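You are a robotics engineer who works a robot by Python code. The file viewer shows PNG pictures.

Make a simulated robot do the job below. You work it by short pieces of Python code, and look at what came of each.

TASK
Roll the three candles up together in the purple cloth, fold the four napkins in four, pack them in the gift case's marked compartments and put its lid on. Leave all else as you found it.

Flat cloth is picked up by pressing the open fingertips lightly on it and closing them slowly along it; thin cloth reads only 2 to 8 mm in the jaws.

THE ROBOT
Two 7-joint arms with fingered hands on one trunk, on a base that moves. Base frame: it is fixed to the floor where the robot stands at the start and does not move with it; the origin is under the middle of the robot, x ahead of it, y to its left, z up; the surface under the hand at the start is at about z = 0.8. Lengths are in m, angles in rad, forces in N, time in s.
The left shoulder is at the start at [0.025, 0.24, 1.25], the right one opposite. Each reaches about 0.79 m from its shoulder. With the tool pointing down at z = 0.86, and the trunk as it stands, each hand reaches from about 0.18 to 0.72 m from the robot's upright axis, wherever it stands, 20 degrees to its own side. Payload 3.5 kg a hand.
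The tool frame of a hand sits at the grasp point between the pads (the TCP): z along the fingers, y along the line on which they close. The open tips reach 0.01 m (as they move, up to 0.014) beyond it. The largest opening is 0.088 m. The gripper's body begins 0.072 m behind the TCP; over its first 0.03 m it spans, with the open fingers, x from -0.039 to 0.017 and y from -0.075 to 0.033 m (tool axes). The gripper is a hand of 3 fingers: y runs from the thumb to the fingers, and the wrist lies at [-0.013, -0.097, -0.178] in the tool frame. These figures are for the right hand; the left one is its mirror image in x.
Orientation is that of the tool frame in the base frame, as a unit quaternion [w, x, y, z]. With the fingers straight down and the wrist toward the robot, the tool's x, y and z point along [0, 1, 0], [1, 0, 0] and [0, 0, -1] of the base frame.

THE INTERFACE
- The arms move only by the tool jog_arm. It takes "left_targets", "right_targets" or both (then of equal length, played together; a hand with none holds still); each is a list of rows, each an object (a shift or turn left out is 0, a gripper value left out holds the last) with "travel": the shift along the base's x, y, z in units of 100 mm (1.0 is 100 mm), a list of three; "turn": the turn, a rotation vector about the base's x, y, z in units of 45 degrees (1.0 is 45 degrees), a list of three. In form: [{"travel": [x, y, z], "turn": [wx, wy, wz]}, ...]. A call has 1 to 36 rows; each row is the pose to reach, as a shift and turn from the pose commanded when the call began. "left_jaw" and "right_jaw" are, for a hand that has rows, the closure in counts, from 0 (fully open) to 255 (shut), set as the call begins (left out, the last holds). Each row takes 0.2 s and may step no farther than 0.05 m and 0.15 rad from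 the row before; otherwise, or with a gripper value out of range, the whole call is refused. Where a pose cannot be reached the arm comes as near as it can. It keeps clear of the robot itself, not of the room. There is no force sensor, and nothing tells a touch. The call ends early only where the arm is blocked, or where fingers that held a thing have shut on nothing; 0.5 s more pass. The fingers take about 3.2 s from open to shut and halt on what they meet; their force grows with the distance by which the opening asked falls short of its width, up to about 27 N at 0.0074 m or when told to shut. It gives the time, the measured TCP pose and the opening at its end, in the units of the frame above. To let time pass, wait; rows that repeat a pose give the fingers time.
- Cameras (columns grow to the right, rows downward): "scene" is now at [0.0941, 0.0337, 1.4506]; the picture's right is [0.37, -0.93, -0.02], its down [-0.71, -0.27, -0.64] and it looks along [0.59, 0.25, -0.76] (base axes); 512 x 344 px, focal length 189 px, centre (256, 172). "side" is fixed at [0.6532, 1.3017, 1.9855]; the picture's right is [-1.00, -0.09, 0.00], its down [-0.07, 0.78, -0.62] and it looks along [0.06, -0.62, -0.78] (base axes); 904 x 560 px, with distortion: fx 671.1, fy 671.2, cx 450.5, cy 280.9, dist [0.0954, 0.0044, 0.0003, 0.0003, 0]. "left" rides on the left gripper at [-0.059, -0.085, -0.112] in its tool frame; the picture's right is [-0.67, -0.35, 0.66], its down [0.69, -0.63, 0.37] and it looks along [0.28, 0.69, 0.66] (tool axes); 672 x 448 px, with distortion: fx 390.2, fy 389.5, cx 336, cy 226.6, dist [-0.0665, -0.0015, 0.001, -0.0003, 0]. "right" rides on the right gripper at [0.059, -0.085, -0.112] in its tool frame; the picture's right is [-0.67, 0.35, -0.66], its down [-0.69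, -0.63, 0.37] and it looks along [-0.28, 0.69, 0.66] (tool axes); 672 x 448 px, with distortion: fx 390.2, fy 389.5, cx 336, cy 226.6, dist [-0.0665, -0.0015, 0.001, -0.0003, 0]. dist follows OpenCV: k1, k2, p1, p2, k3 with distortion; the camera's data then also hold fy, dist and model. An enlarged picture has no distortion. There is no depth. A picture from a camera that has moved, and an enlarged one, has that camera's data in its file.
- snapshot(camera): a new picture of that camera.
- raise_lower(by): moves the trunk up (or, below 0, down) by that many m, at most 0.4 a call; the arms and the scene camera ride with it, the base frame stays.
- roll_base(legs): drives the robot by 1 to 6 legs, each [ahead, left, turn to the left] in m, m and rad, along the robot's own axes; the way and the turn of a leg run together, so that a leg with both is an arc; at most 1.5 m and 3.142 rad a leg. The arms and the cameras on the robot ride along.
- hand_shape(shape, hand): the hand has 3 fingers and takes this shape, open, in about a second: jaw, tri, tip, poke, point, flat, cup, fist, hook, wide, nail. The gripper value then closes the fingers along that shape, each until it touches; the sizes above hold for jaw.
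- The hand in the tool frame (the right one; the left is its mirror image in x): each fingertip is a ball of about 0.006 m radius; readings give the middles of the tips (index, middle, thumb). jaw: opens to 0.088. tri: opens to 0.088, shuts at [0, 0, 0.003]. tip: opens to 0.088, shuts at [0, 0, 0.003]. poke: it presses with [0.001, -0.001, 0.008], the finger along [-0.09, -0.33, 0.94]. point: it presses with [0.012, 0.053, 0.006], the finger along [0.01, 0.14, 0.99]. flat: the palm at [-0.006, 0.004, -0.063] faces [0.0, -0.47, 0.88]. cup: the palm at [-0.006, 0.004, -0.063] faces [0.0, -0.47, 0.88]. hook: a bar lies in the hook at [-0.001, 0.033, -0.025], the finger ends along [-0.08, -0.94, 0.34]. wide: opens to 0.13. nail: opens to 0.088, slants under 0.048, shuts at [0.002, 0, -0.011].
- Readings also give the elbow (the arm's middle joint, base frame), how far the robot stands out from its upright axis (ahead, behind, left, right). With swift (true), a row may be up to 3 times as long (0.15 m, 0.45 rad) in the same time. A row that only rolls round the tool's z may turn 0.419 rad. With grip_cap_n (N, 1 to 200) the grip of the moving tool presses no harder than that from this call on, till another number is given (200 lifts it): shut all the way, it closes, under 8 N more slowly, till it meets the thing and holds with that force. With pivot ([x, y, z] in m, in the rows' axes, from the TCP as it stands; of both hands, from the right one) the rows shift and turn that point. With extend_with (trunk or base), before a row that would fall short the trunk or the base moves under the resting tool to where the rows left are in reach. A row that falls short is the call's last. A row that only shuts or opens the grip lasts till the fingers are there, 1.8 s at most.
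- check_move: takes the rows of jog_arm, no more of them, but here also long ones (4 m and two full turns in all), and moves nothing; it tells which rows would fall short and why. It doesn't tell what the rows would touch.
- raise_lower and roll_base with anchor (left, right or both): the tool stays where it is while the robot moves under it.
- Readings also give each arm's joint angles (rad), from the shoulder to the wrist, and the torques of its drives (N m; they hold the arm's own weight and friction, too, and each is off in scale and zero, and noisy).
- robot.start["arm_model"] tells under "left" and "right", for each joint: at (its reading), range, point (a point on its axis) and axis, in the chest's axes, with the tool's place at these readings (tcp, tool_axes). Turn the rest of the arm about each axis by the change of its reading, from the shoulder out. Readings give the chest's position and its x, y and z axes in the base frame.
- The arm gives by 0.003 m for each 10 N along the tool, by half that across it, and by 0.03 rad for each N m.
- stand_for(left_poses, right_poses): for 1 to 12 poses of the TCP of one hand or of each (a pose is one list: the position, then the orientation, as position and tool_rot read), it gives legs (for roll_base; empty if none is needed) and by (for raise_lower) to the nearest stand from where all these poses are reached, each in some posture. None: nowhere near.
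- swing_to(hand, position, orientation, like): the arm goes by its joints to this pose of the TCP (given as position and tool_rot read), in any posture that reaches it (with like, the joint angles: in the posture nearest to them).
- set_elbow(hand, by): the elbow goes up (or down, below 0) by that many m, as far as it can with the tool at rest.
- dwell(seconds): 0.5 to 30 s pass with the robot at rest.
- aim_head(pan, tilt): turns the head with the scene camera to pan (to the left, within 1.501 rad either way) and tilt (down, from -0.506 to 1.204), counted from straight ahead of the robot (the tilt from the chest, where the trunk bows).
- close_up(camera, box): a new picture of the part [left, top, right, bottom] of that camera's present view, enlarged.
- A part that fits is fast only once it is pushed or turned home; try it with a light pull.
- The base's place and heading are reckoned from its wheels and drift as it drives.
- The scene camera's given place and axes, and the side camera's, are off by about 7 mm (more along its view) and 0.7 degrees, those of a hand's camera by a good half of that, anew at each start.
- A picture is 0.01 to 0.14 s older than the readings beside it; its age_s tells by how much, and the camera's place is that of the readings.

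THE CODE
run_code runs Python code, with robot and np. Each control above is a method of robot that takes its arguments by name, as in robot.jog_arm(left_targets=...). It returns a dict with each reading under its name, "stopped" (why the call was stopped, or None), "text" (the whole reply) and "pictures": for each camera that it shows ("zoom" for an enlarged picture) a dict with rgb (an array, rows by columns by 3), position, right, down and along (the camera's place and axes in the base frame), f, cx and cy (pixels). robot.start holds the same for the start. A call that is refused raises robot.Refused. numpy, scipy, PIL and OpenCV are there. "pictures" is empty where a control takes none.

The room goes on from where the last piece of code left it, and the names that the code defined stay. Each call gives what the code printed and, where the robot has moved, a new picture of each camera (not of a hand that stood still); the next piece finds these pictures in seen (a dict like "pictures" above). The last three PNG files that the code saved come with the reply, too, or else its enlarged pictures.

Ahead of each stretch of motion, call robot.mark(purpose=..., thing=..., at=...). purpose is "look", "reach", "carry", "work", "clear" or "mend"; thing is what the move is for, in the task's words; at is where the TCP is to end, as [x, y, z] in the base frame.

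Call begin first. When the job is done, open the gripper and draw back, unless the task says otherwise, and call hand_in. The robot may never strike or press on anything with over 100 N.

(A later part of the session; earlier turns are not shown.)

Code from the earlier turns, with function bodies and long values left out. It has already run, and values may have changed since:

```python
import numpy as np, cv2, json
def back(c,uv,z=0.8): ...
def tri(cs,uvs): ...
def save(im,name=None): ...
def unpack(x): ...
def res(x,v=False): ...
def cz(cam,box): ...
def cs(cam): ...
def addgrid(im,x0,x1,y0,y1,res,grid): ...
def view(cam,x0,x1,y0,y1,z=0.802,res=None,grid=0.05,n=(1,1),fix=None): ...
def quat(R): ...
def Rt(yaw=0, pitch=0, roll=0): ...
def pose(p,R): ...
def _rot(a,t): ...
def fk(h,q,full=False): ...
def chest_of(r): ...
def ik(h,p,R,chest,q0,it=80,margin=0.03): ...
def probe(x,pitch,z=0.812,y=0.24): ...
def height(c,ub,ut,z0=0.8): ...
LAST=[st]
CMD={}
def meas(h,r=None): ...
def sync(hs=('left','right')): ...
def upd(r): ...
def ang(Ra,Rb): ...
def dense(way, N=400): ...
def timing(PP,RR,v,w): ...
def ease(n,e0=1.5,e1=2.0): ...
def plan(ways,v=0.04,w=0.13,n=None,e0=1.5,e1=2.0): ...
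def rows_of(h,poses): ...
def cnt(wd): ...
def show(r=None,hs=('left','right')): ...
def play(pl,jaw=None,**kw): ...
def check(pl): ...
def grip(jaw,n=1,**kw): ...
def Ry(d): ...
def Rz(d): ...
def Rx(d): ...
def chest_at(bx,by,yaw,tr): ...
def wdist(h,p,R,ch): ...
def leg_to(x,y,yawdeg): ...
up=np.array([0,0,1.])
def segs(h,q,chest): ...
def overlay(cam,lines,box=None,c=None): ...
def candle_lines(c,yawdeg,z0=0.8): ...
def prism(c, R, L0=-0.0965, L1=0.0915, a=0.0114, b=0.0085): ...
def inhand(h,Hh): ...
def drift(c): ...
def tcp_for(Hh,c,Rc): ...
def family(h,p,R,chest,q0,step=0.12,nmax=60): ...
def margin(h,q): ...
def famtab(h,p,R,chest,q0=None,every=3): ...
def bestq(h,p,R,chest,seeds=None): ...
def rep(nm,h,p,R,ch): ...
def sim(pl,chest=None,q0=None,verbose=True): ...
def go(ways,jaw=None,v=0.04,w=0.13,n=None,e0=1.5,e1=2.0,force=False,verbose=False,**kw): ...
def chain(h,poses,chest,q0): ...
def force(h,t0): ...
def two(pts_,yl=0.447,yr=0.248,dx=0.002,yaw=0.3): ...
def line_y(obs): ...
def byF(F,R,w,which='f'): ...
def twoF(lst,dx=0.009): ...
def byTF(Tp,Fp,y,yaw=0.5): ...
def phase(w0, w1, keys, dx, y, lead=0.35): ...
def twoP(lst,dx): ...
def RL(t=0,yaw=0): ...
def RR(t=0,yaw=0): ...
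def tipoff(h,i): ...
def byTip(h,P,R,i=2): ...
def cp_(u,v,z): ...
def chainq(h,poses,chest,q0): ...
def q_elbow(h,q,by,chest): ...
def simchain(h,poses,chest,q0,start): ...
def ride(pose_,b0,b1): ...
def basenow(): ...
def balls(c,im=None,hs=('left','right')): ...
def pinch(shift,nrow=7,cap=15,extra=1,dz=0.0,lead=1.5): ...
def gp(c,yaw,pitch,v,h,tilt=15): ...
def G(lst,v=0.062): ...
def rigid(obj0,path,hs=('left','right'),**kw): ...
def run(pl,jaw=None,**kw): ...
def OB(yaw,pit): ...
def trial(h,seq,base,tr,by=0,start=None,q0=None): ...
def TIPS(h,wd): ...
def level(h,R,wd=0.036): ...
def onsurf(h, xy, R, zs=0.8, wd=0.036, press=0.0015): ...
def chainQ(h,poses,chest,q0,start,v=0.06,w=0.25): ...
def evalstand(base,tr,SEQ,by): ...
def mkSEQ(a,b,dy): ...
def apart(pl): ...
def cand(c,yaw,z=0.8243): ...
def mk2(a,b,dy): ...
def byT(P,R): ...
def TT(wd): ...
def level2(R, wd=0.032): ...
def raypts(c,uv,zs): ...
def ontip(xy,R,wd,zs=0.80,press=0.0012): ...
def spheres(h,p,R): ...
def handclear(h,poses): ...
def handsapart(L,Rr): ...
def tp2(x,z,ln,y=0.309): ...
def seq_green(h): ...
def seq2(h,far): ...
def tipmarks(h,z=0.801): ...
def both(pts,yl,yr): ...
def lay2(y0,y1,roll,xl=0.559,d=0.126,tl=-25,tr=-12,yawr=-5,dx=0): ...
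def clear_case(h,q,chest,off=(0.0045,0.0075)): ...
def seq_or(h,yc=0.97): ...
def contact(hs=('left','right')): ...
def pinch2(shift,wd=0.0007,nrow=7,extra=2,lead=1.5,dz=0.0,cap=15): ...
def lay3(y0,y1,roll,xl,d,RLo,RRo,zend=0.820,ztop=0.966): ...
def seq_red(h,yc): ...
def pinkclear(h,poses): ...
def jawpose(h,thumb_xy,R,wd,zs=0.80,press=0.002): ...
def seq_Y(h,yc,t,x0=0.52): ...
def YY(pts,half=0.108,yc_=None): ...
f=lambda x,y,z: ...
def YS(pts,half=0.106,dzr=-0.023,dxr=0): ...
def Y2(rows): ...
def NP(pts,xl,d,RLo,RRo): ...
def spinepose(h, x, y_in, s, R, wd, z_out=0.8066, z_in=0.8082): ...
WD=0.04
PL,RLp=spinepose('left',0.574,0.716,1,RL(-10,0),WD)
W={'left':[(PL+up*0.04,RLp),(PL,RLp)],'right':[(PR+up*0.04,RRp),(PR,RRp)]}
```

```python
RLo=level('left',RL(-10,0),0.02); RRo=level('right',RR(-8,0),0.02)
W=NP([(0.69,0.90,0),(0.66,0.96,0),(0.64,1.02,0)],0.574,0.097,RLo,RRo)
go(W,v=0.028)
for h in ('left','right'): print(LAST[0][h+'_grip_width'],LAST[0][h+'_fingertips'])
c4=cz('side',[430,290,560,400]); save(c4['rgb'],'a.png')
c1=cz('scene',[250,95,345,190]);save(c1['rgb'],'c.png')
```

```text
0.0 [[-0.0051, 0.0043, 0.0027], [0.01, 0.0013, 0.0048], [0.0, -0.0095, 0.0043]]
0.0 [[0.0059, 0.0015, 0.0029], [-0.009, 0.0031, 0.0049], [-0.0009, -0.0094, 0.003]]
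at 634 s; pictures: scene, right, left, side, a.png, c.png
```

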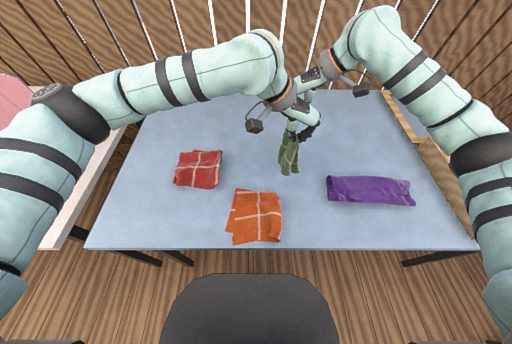

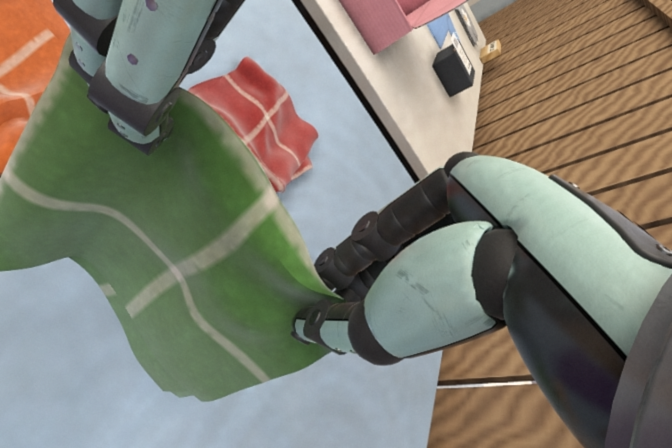

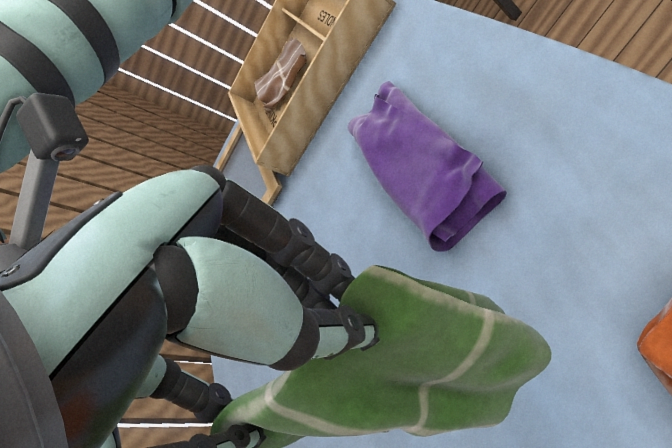

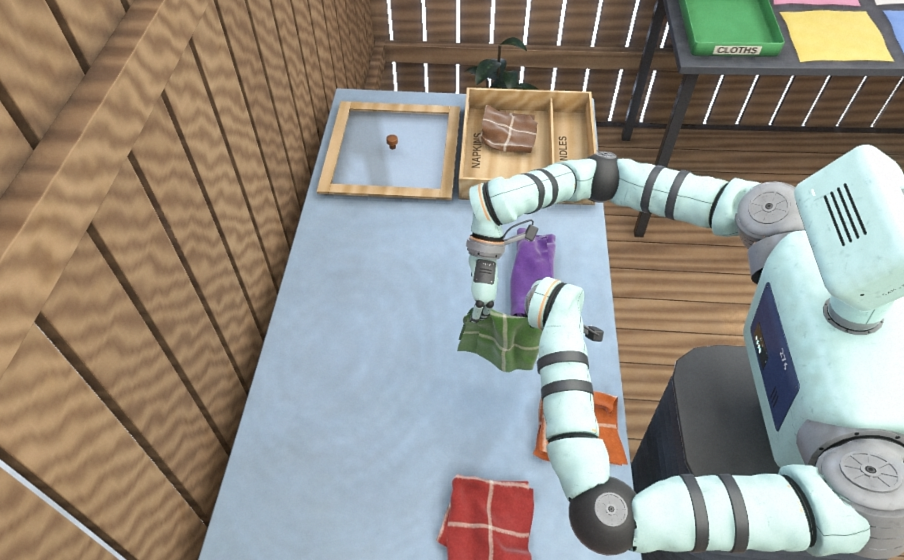

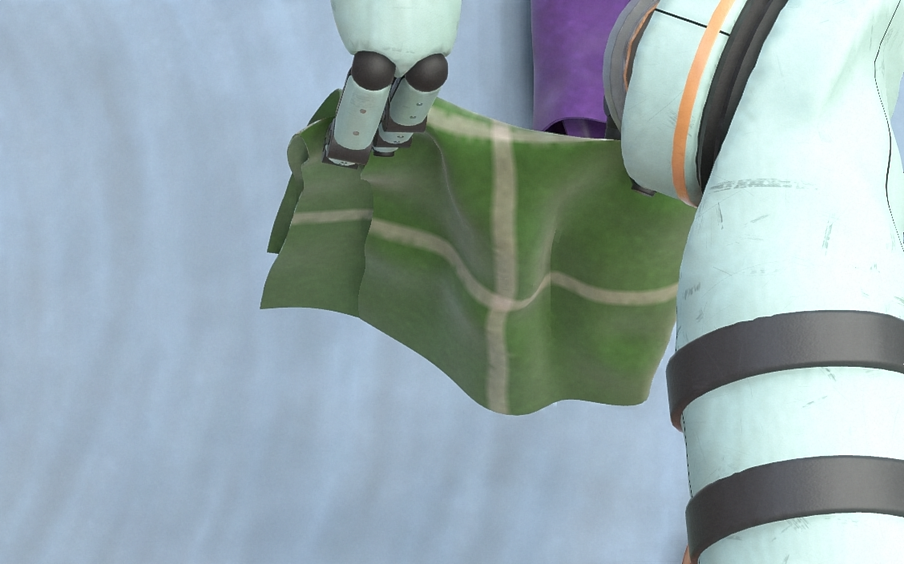

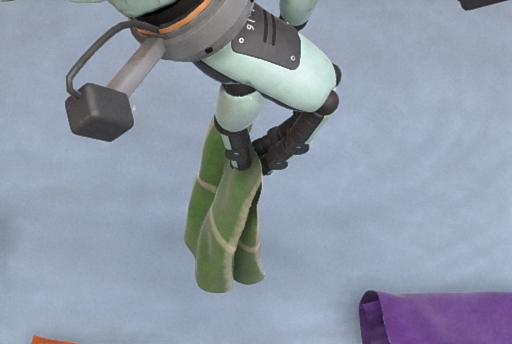

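```python
c2=cs('left'); c3=cs('right'); c4=drift(c4)
print('near bottom',tri([c1,c2],[(215,292),(550,357)]),tri([c1,c4],[(200,283),(645,403)]))
print('far bottom',tri([c3,c4],[(165,392),(261,308)]),tri([c3,c4],[(205,400),(268,252)]))
print('mid bottom',tri([c2,c4],[(420,434),(500,413)]))
print(meas('left')[0],meas('right')[0])
```

```text
near bottom (array([0.574 , 0.6474, 0.8587]), [0.004524805267245221, 0.004524805267245152]) (array([0.5691, 0.6555, 0.8885]), [0.005339132730090253, 0.0053391327300903605])
far bottom (array([0.7073, 0.6171, 0.8744]), [0.00969957383597424, 0.009699573835974418]) (array([0.7089, 0.6166, 0.9149]), [0.005453863730385569, 0.005453863730385605])
mid bottom (array([0.6285, 0.6729, 0.9313]), [0.01055959835357811, 0.010559598353577986])
[0.5739 0.6399 1.0205] [0.6704 0.6411 1.0204]
at 634 s; pictures: none, as the robot has not moved
```

```python
robot.mark(purpose='carry',thing='green napkin',at=[0.59,-0.085,0.84])
go(NP([(0.625,1.055,0)],0.588,0.097,RLo,RRo),v=0.025)
r=upd(robot.roll_base(legs=[leg_to(0.125,-0.06,1.0)])); sync(); print(r['stopped']); show()
for h in ('left','right'): print(LAST[0][h+'_grip_width'],LAST[0][h+'_fingertips'])
save(view('scene',0.38,0.80,-0.30,0.17,z=0.868,res=0.0005,grid=0.02),'a.png')
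c4=drift(cz('side',[455,20,555,130])); save(c4['rgb'],'c.png')
```

```text
None
left p [ 0.5953 -0.1763  1.0552] err mm [0. 0. 0.] ang 0.0 w 0.0 elb [0.497, 0.194, 1.166] q [1.628, 0.485, -1.026, 1.581, 1.888, -1.318, 0.14]
right p [ 0.6915 -0.1767  1.0555] err mm [0. 0. 0.] ang 0.0 w 0.0 elb [0.467, -0.445, 1.128] q [1.332, 0.85, -0.681, 1.445, 2.232, -1.681, -0.279]
t 640.3 base [0.1274, -0.0683, 0.017] chest [0.1421, -0.0666, 1.1531] [0.9903, 0.0179, -0.1378] trunk [-0.23, 0.225]
0.0 [[-0.0051, 0.0043, 0.0027], [0.01, 0.0013, 0.0048], [0.0, -0.0095, 0.0043]]
0.0 [[0.0059, 0.0015, 0.0029], [-0.009, 0.0031, 0.0049], [-0.0009, -0.0094, 0.003]]
at 641 s; pictures: scene, right, left, side, a.png, c.png
```

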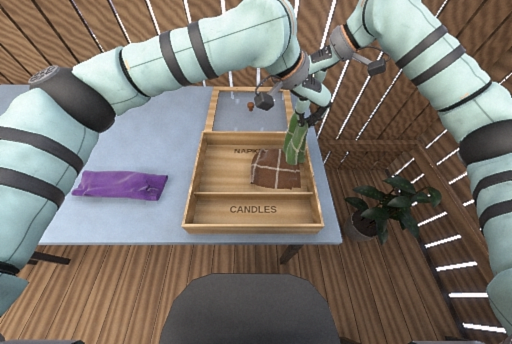

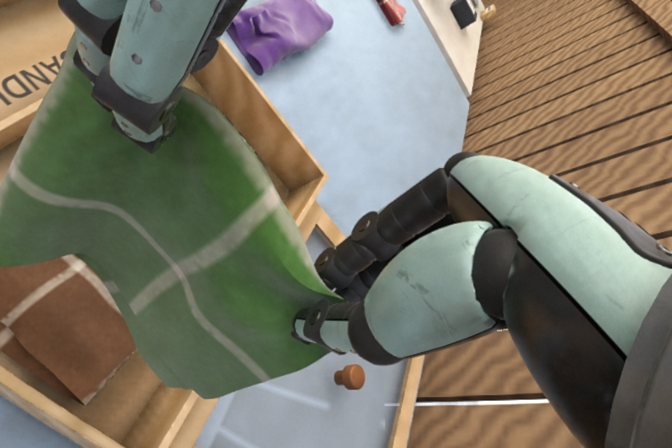

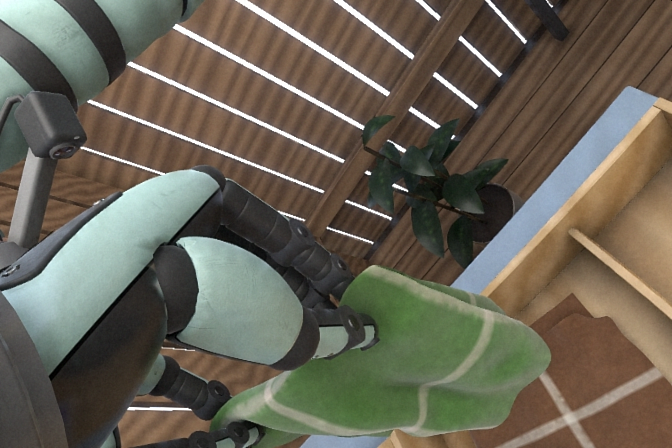

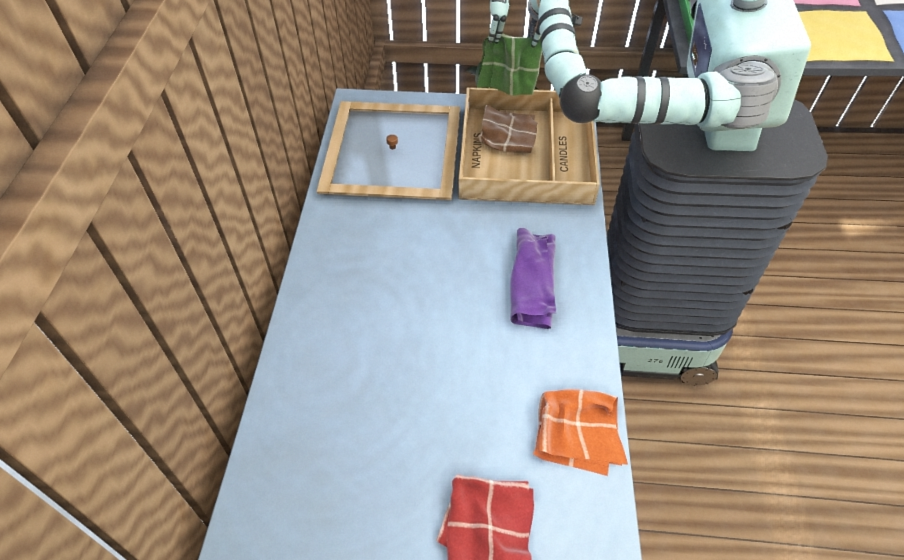

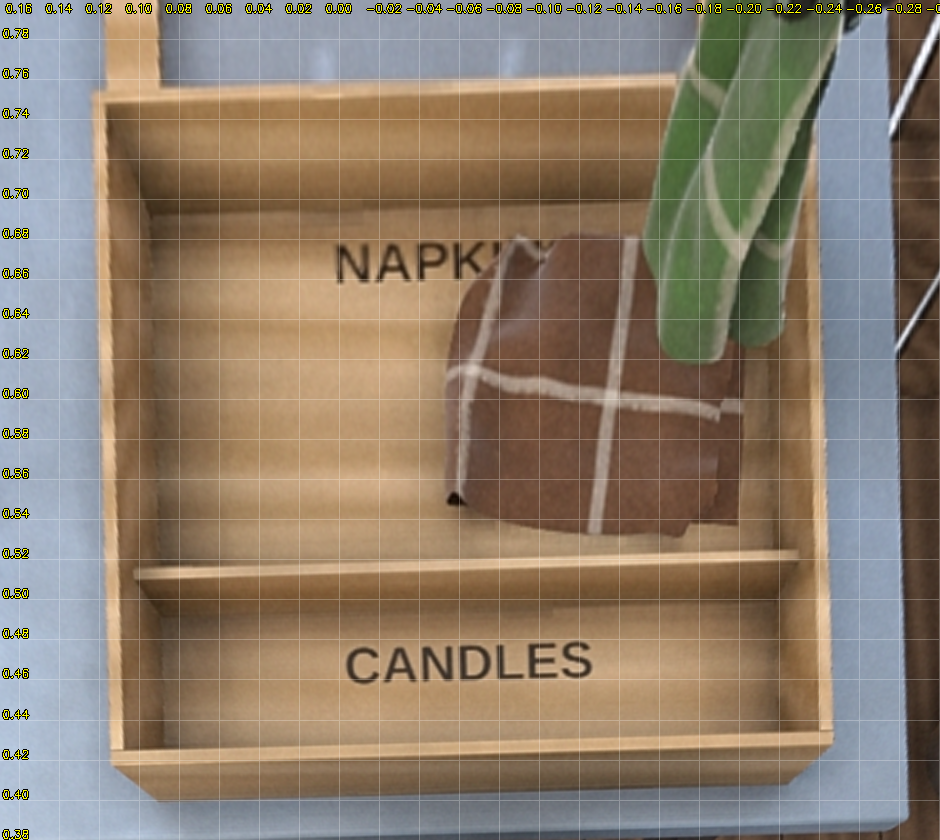

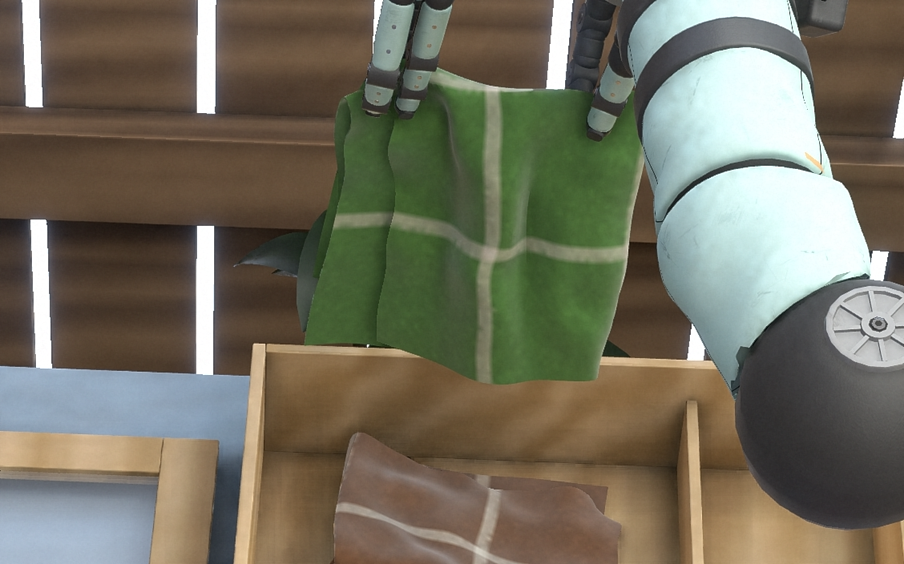

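```python
RLo=CMD['left'][1]; RRo=CMD['right'][1]
pts=[(-0.225,1.04,0),(-0.264,1.008,0),(-0.266,0.982,0),(-0.223,0.965,0),(-0.168,0.924,3),(-0.123,0.877,7),(-0.094,0.845,10),(-0.087,0.835,12)]
W=NP(pts,0.591,0.097,RLo,RRo)
pl=plan(W,0.024,0.13); print(handsapart(pl['left'],pl['right']).min())
robot.mark(purpose='carry',thing='green napkin',at=W['left'][-1][0].tolist())
go(W,v=0.024,verbose=True)
for h in ('left','right'): print(LAST[0][h+'_grip_width'],LAST[0][h+'_fingertips'])
save(view('scene',0.5,0.80,-0.28,0.15,z=0.82,res=0.0005,grid=0.02),'a.png')
```

```text
0.038
left OK rows 17 worst 0.0001 q [ 0.99  0.65 -1.05  1.68  1.61 -0.83 -0.45] elbow [0.424 0.293 1.004] arm to case/table [0.117 0.185] limit 2 0.59 step 0.1
right OK rows 17 worst 0.0002 q [ 1.16  0.45 -0.89  1.22  1.66 -1.43 -0.39] elbow [ 0.472 -0.351  1.026] arm to case/table [0.159 0.227] limit 5 0.57 step 0.06
arms apart 0.099
0.0 [[-0.0051, 0.0043, 0.0027], [0.01, 0.0013, 0.0048], [0.0, -0.0095, 0.0043]]
0.0 [[0.0059, 0.0015, 0.0029], [-0.009, 0.0031, 0.0049], [-0.0009, -0.0094, 0.003]]
at 645 s; pictures: scene, right, left, side, a.png
```

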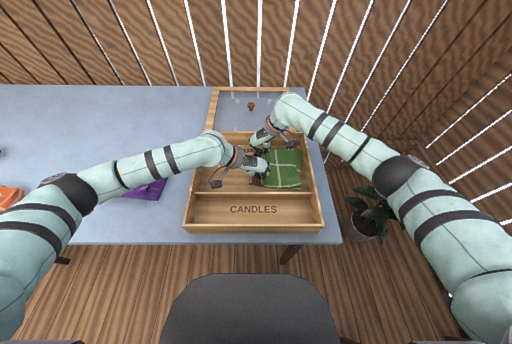

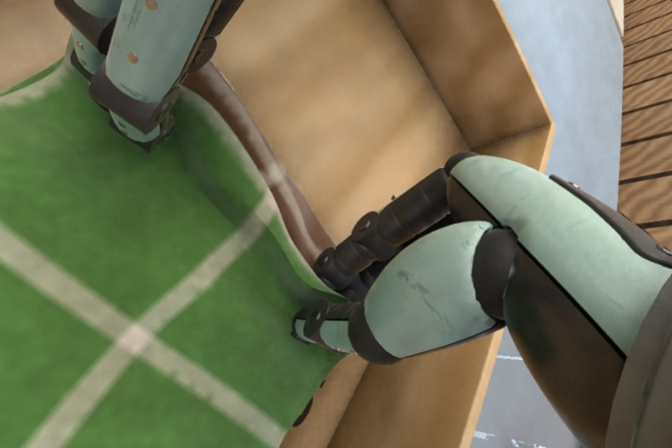

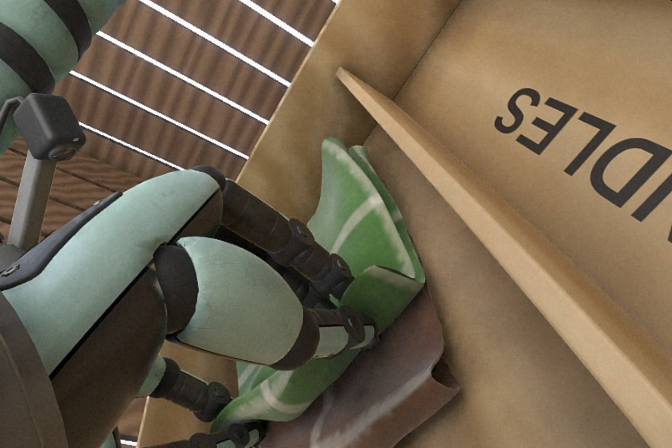

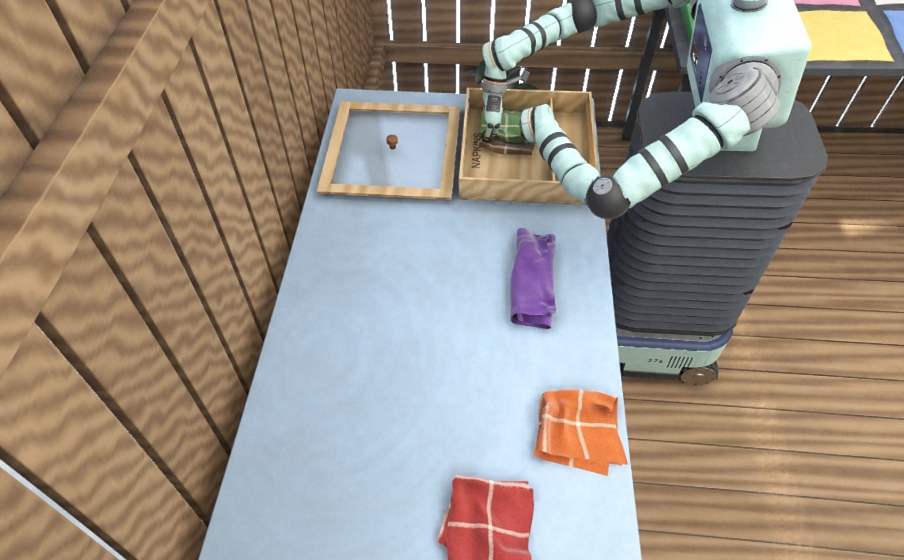

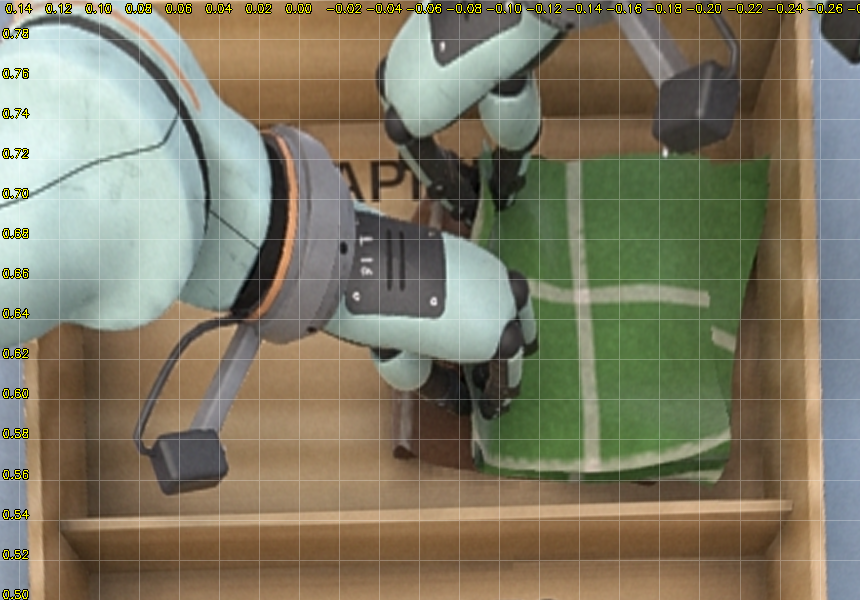

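```python
save(cz('scene',[262,138,322,198])['rgb'],'a.png'); save(cz('side',[470,90,560,160])['rgb'],'b.png')
```

```text
at 645 s; pictures: a.png, b.png
```

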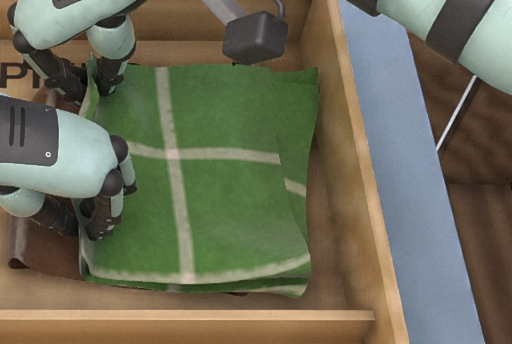

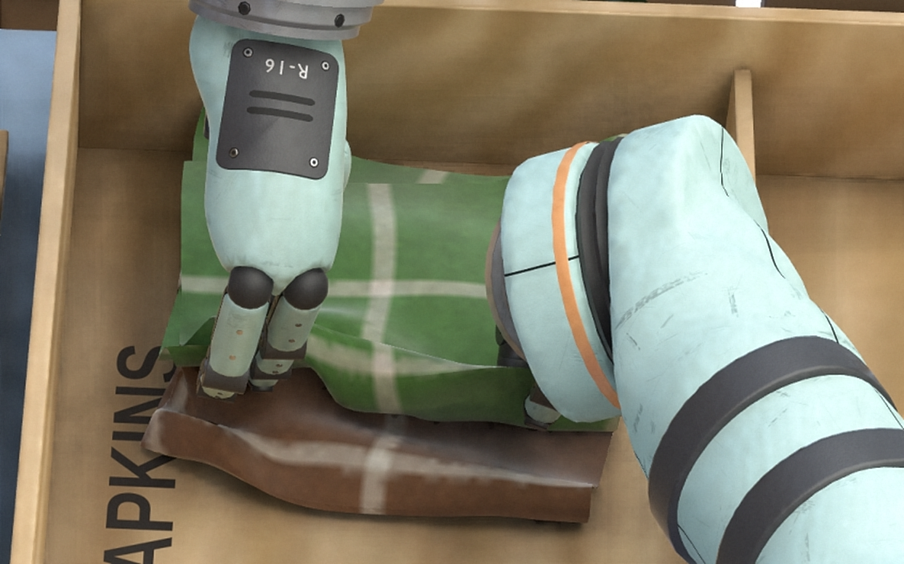

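```python
go({h:[(CMD[h][0]+np.array([0,0.013 if h=='right' else 0.009,0.0]),CMD[h][1])] for h in ('left','right')},v=0.012)
robot.mark(purpose='clear',thing='green napkin',at=(CMD['left'][0]+np.array([0,0.03,0.10])).tolist())
run({h:[(CMD[h][0]+np.array([0,0.001,-0.001])*k,CMD[h][1]) for k in (1,2,2,2)] for h in CMD},{'left':0.026,'right':0.026})
go({h:[(CMD[h][0]+np.array([0,0.012,0.025]),CMD[h][1]),(CMD[h][0]+np.array([0,0.03,0.095]),R_)] for h,R_ in (('left',RLo),('right',RRo))},v=0.025)
save(view('scene',0.5,0.80,-0.28,0.15,z=0.82,res=0.0005,grid=0.02),'a.png')
c4=drift(cz('side',[455,80,565,180])); save(c4['rgb'],'c.png')
```

```text
left OK rows 4 worst 0.0 q [ 0.97  0.67 -1.04  1.69  1.64 -0.82 -0.49] elbow [0.42  0.301 1.004] arm to case/table [0.115 0.183] limit 4 0.82 step 0.04
right OK rows 4 worst 0.0002 q [ 1.18  0.41 -0.91  1.19  1.65 -1.41 -0.38] elbow [ 0.475 -0.338  1.027] arm to case/table [0.158 0.226] limit 2 0.81 step 0.02
arms apart 0.096
at 649 s; pictures: scene, right, left, side, a.png, c.png
```

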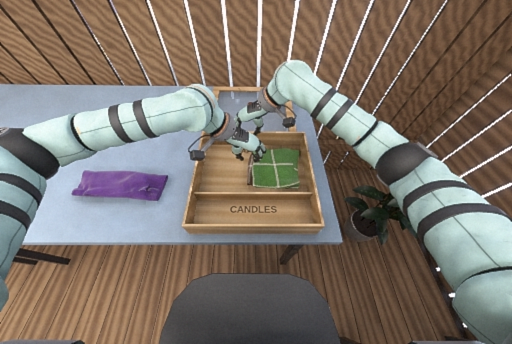

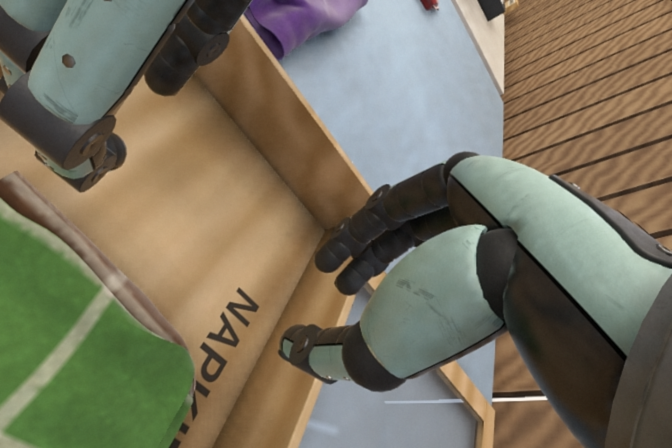

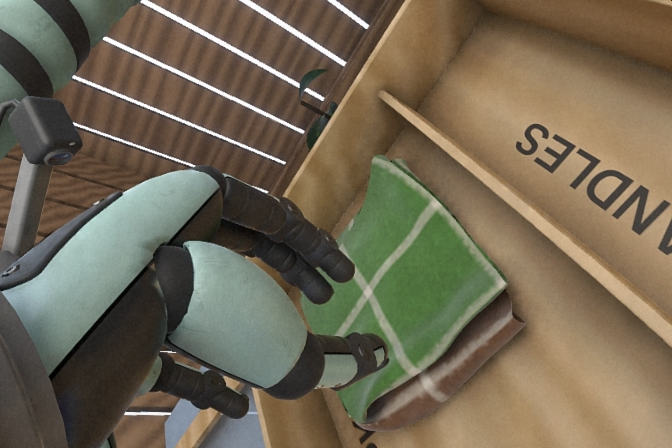

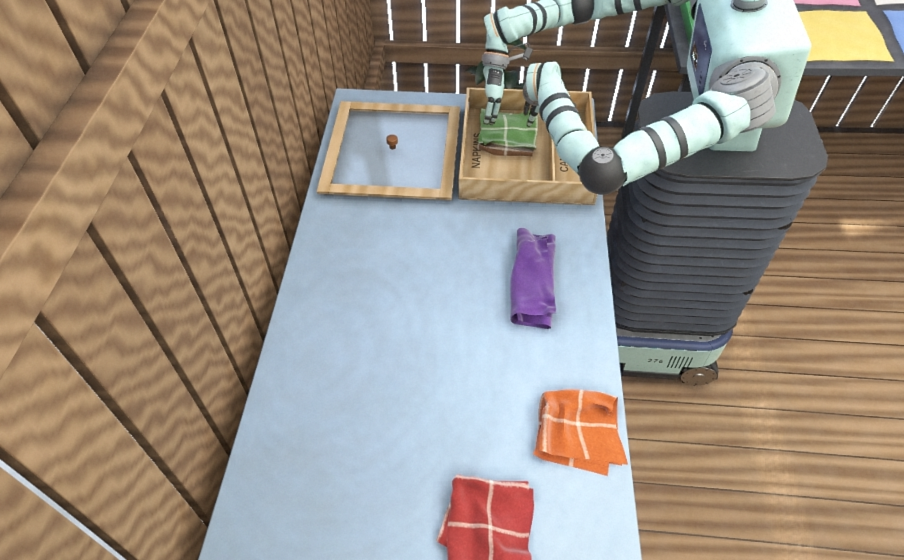

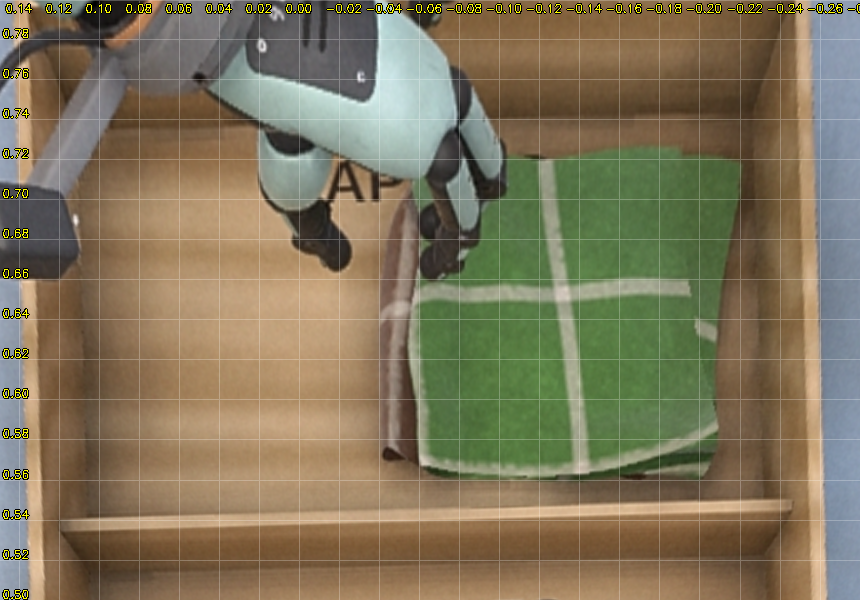

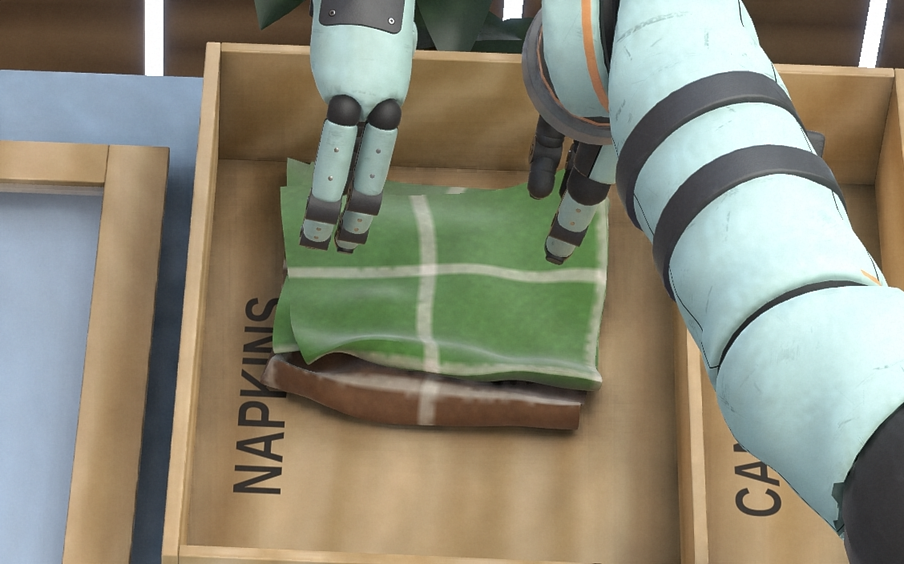

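```python
robot.mark(purpose='reach',thing='orange napkin',at=[0.42,0.66,0.81])
r=upd(robot.roll_base(legs=[leg_to(-0.04,0.625,1.0)])); sync(); print(r['stopped']); show()
save(view('scene',0.35,0.60,0.60,0.86,z=0.808,res=0.0003,grid=0.02),'a.png')
```

```text
None
left p [0.4197 0.6326 0.9279] err mm [0. 0. 0.] ang 0.0 w 0.0245 elb [0.28, 0.996, 1.094] q [1.264, 0.81, -1.082, 1.859, 1.749, -1.112, -0.113]
right p [0.5167 0.6362 0.9277] err mm [0. 0. 0.] ang 0.0 w 0.0277 elb [0.308, 0.33, 1.053] q [1.232, 0.473, -0.787, 1.321, 1.803, -1.426, -0.318]
t 653.0 base [-0.0411, 0.6139, 0.022] chest [-0.0295, 0.614, 1.1531] [0.9903, 0.0161, -0.1381] trunk [-0.23, 0.225]
at 653 s; pictures: scene, right, left, side, a.png
```

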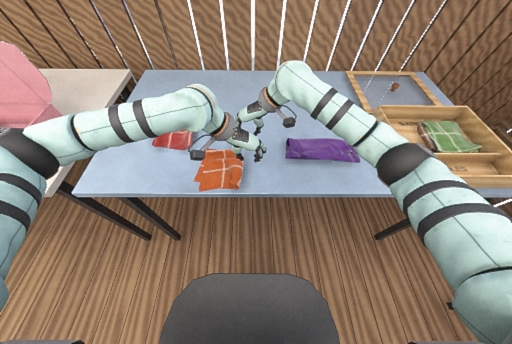

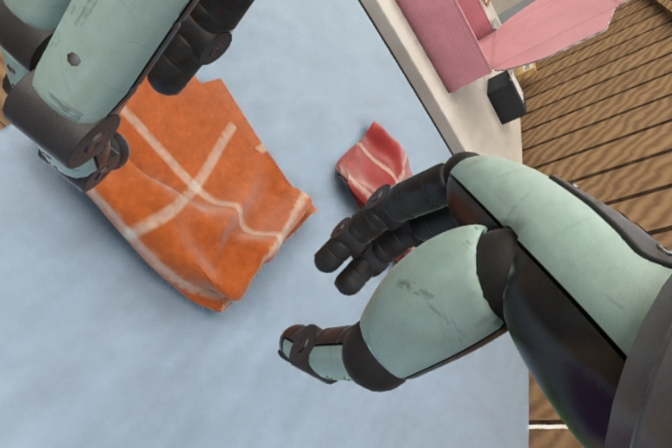

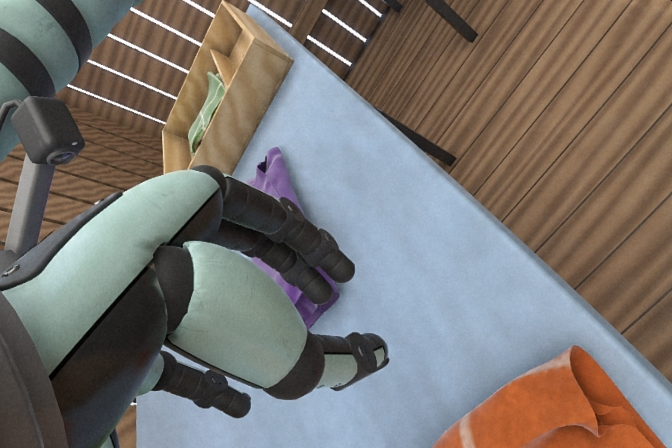

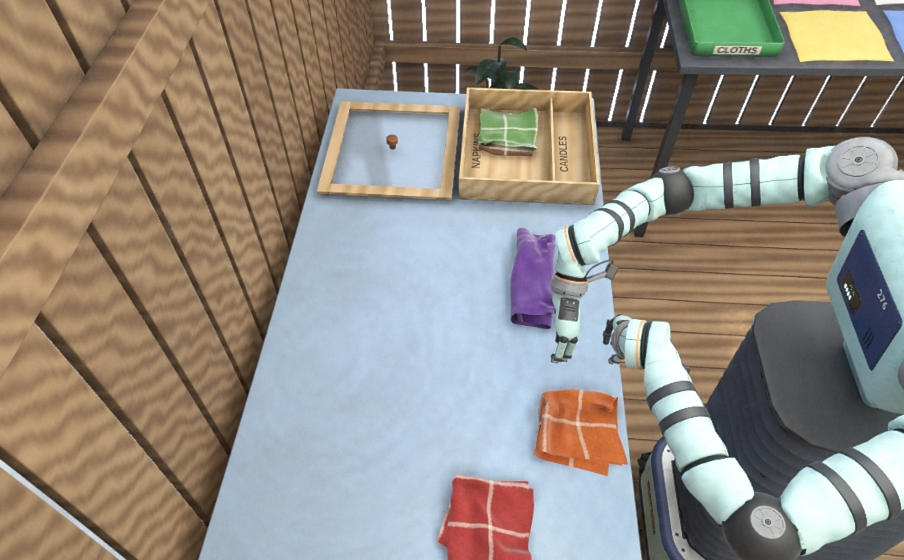

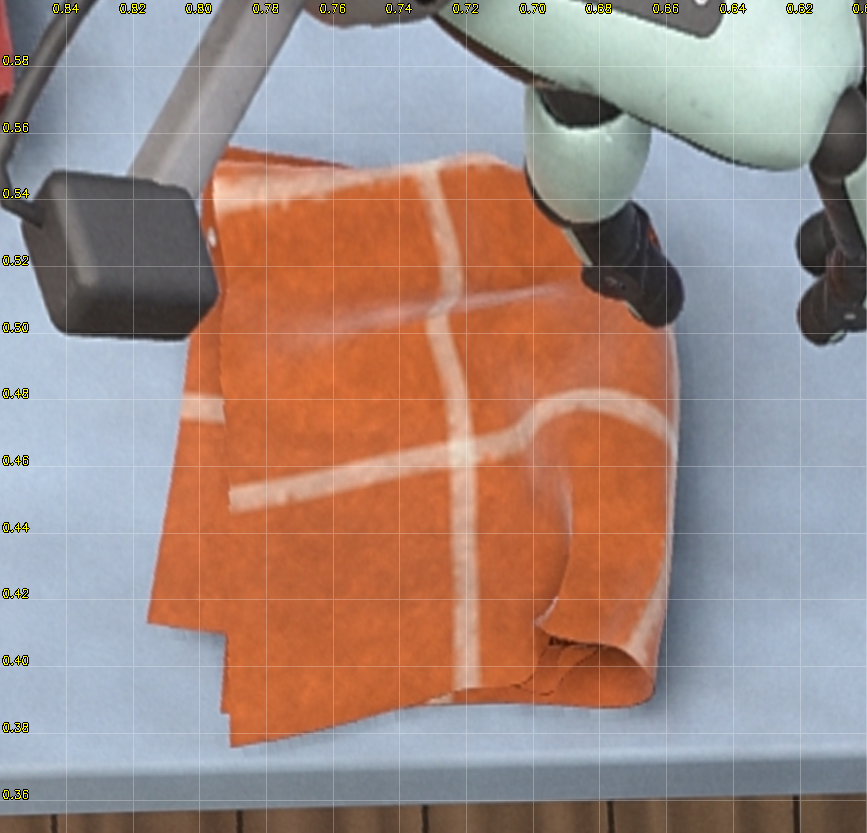

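```python
c1=cz('scene',[205,160,255,194]); save(c1['rgb'],'a.png')
c2=cz('left',[480,320,672,448]); save(c2['rgb'],'b.png')
c3=cz('right',[70,150,320,320]); save(c3['rgb'],'c.png')
```

```text
at 653 s; pictures: a.png, b.png, c.png
```

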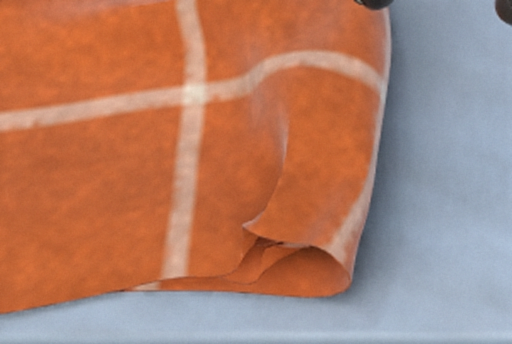

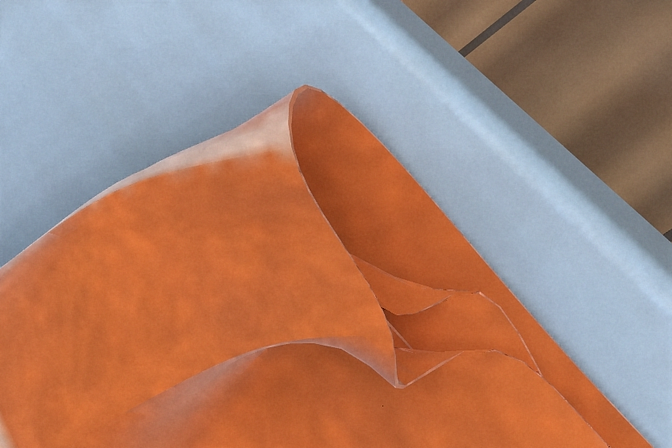

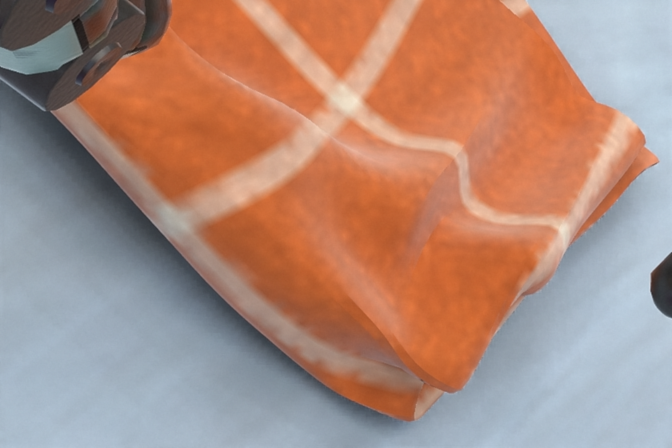

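```python
print('pleat tip',tri([c1,c2],[(244,227),(400,386)]))
print('inner fold',tri([c1,c2],[(305,247),(355,256)]))
print('spine end',tri([c1,c2],[(352,280),(300,88)]))
print('stripe end',tri([c1,c2],[(333,254),(293,140)]))
print('L3 bend',tri([c1,c2],[(272,264),(480,292)]))
print('cross spine',tri([c1,c3],[(385,86),(178,220)]))
print('cross mid',tri([c1,c3],[(193,94),(343,98)]))
for uv in ((415,420),(455,390),(425,385),(330,385)): print(uv,back(c3,uv,0.805),back(c3,uv,0.82))
c4=drift(cz('side',[525,380,640,480])); save(c4['rgb'],'a.png')
```

```text
pleat tip (array([0.4104, 0.6988, 0.8109]), [0.00017461315504984122, 0.00017461315504979468])
inner fold (array([0.4067, 0.6808, 0.8028]), [0.001974209987190796, 0.001974209987190623])
spine end (array([0.3909, 0.6625, 0.8134]), [8.372301261504375e-05, 8.372301261493199e-05])
stripe end (array([0.396 , 0.6687, 0.8198]), [0.00043431884881314526, 0.00043431884881299173])
L3 bend (array([0.3961, 0.6917, 0.8078]), [0.003911132377930753, 0.003911132377930711])
cross spine (array([0.4588, 0.6557, 0.8225]), [0.00013102402961117136, 0.00013102402961129848])
cross mid (array([0.4657, 0.7221, 0.8048]), [0.0002566317019432252, 0.00025663170194298665])
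(415, 420) [[0.5357 0.6683 0.805 ]] [[0.5294 0.6604 0.82  ]]
(455, 390) [[0.5404 0.6825 0.805 ]] [[0.5338 0.6737 0.82  ]]
(425, 385) [[0.5324 0.6774 0.805 ]] [[0.5263 0.6689 0.82  ]]
(330, 385) [[0.5121 0.6599 0.805 ]] [[0.5074 0.6526 0.82  ]]
at 653 s; pictures: a.png
```

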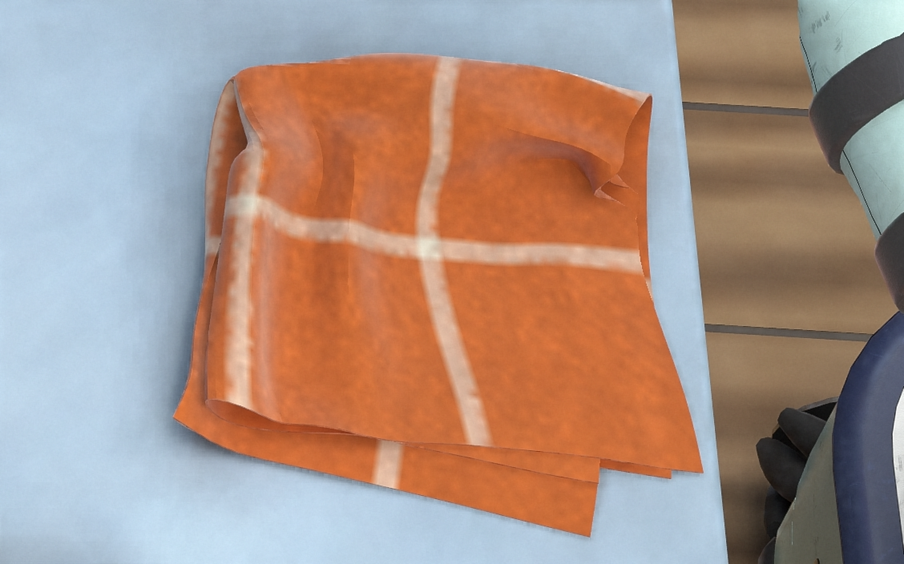

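```python
WD=0.036
PL,RLp=spinepose('left',0.425,0.687,-1,RL(-12,0),WD,z_out=0.8063,z_in=0.808)
PR,RRp=spinepose('right',0.518,0.694,-1,RR(-6,0),WD,z_out=0.8063,z_in=0.808)
for h,P,R in (('left',PL,RLp),('right',PR,RRp)): print((TIPS(h,WD)@R.T+P).round(4))
W={'left':[(PL+up*0.045,RLp),(PL,RLp)],'right':[(PR+up*0.045,RRp),(PR,RRp)]}
pl=plan(W,0.025,0.13); print(handsapart(pl['left'],pl['right']).min())
robot.mark(purpose='reach',thing='orange napkin',at=PL.tolist())
t0={h:np.array(LAST[0][h+'_joint torques']) for h in ('left','right')}
go(W,jaw={'left':WD,'right':WD},v=0.022,verbose=True)
contact()
save(cz('left',[290,200,560,380])['rgb'],'b.png')
```

```text
[[0.4209 0.6393 0.8063]
 [0.4344 0.6382 0.8089]
 [0.4258 0.687  0.808 ]]
[[0.5135 0.694  0.808 ]
 [0.5273 0.695  0.8092]
 [0.5184 0.6463 0.8063]]
0.037
left OK rows 8 worst 0.0002 q [ 1.03  0.76 -1.13  1.73  1.54 -0.96 -0.34] elbow [0.253 1.    1.029] arm to case/table [0.402 0.189] limit 4 0.66 step 0.05
right OK rows 8 worst 0.0001 q [ 1.13  0.25 -0.81  0.99  1.68 -1.22 -0.63] elbow [0.292 0.381 1.003] arm to case/table [0.3   0.184] limit 2 0.65 step 0.06
arms apart 0.093
left [1.6 0.1 3.3] [[0.4197, 0.6393, 0.8073], [0.4251, 0.6878, 0.8094]] [-0.001   0.0013  0.001 ] 0.0346
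right [ 0.5 -3.3  3.7] [[0.513, 0.6955, 0.8094], [0.5176, 0.6468, 0.8093]] [-0.0008  0.0013  0.001 ] 0.0364
at 655 s; pictures: scene, right, left, side, b.png
```

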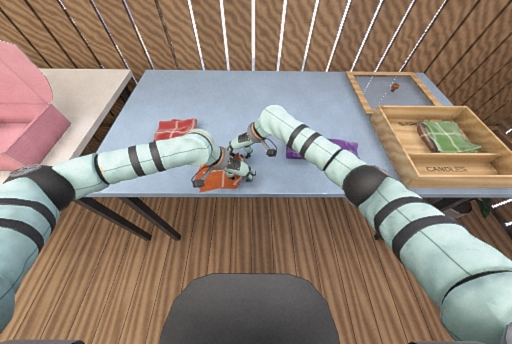

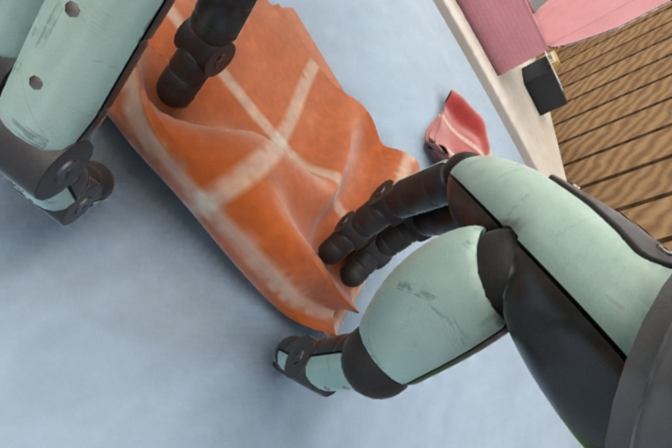

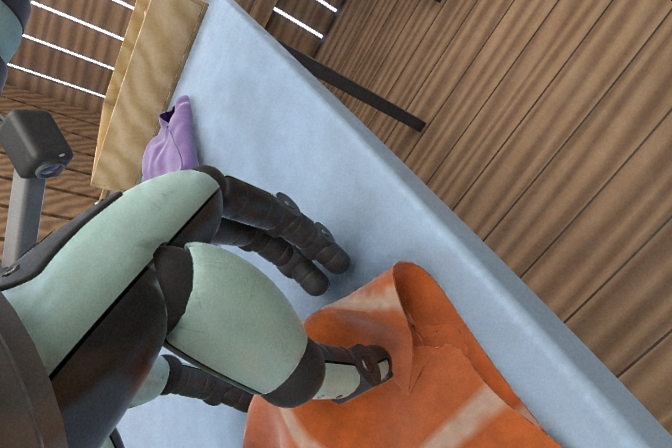

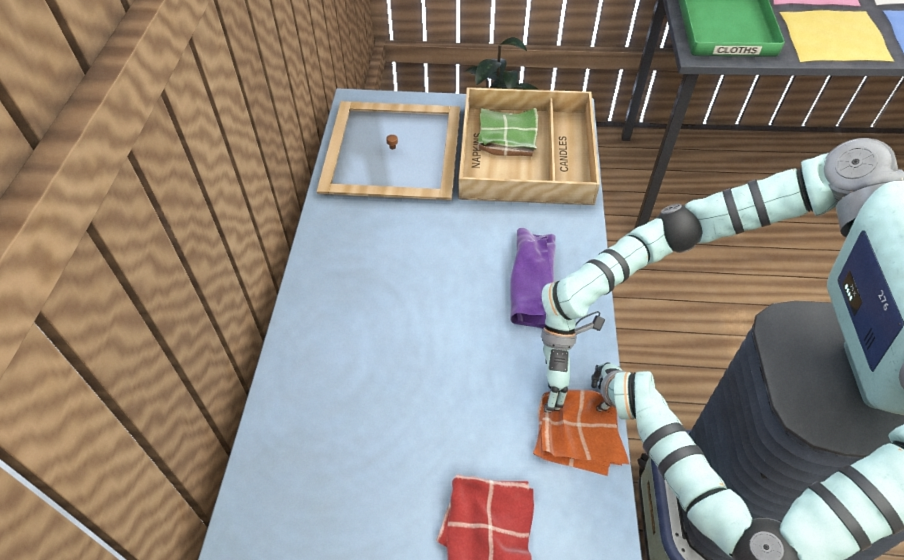

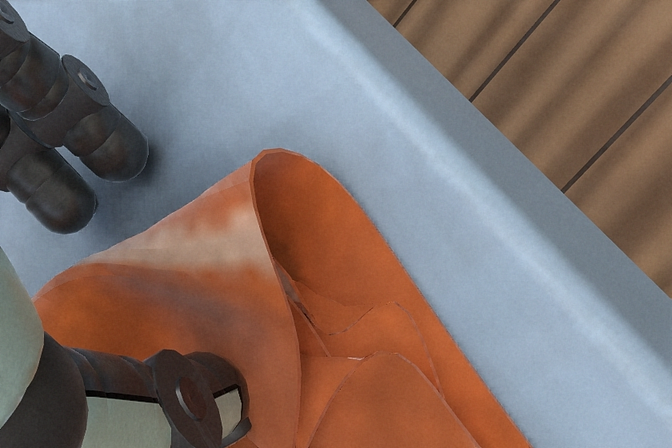

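```python
robot.mark(purpose='carry',thing='orange napkin',at=(PL+up*0.05).tolist())
pinch2({'left':np.array([0,0.017,-0.0003]),'right':np.array([0,0.016,-0.0003])},wd=0.0,nrow=7,extra=2,cap=6,dz=0.001)
go({h:[(CMD[h][0]+np.array([0,0.012,0.045]),CMD[h][1])] for h in ('left','right')},v=0.02)
for h in ('left','right'): print(LAST[0][h+'_grip_width'],LAST[0][h+'_fingertips'])
save(cz('left',[290,200,560,380])['rgb'],'b.png')
save(cz('scene',[190,135,265,195])['rgb'],'a.png')
```

```text
left 0.0 [[-0.0063, 0.0023, 0.0027], [0.0098, 0.0045, 0.0049], [0.0016, -0.0098, 0.0042]]
right 0.0 [[0.005, 0.0034, 0.0041], [-0.008, 0.0023, 0.0029], [0.0008, -0.0113, 0.0022]]
0.0 [[-0.0063, 0.0023, 0.0027], [0.0093, 0.0041, 0.0049], [0.0016, -0.0098, 0.0042]]
0.0 [[0.0049, 0.0036, 0.0032], [-0.0094, 0.0016, 0.0042], [0.0001, -0.01, 0.0034]]
at 659 s; pictures: scene, right, left, side, b.png, a.png
```

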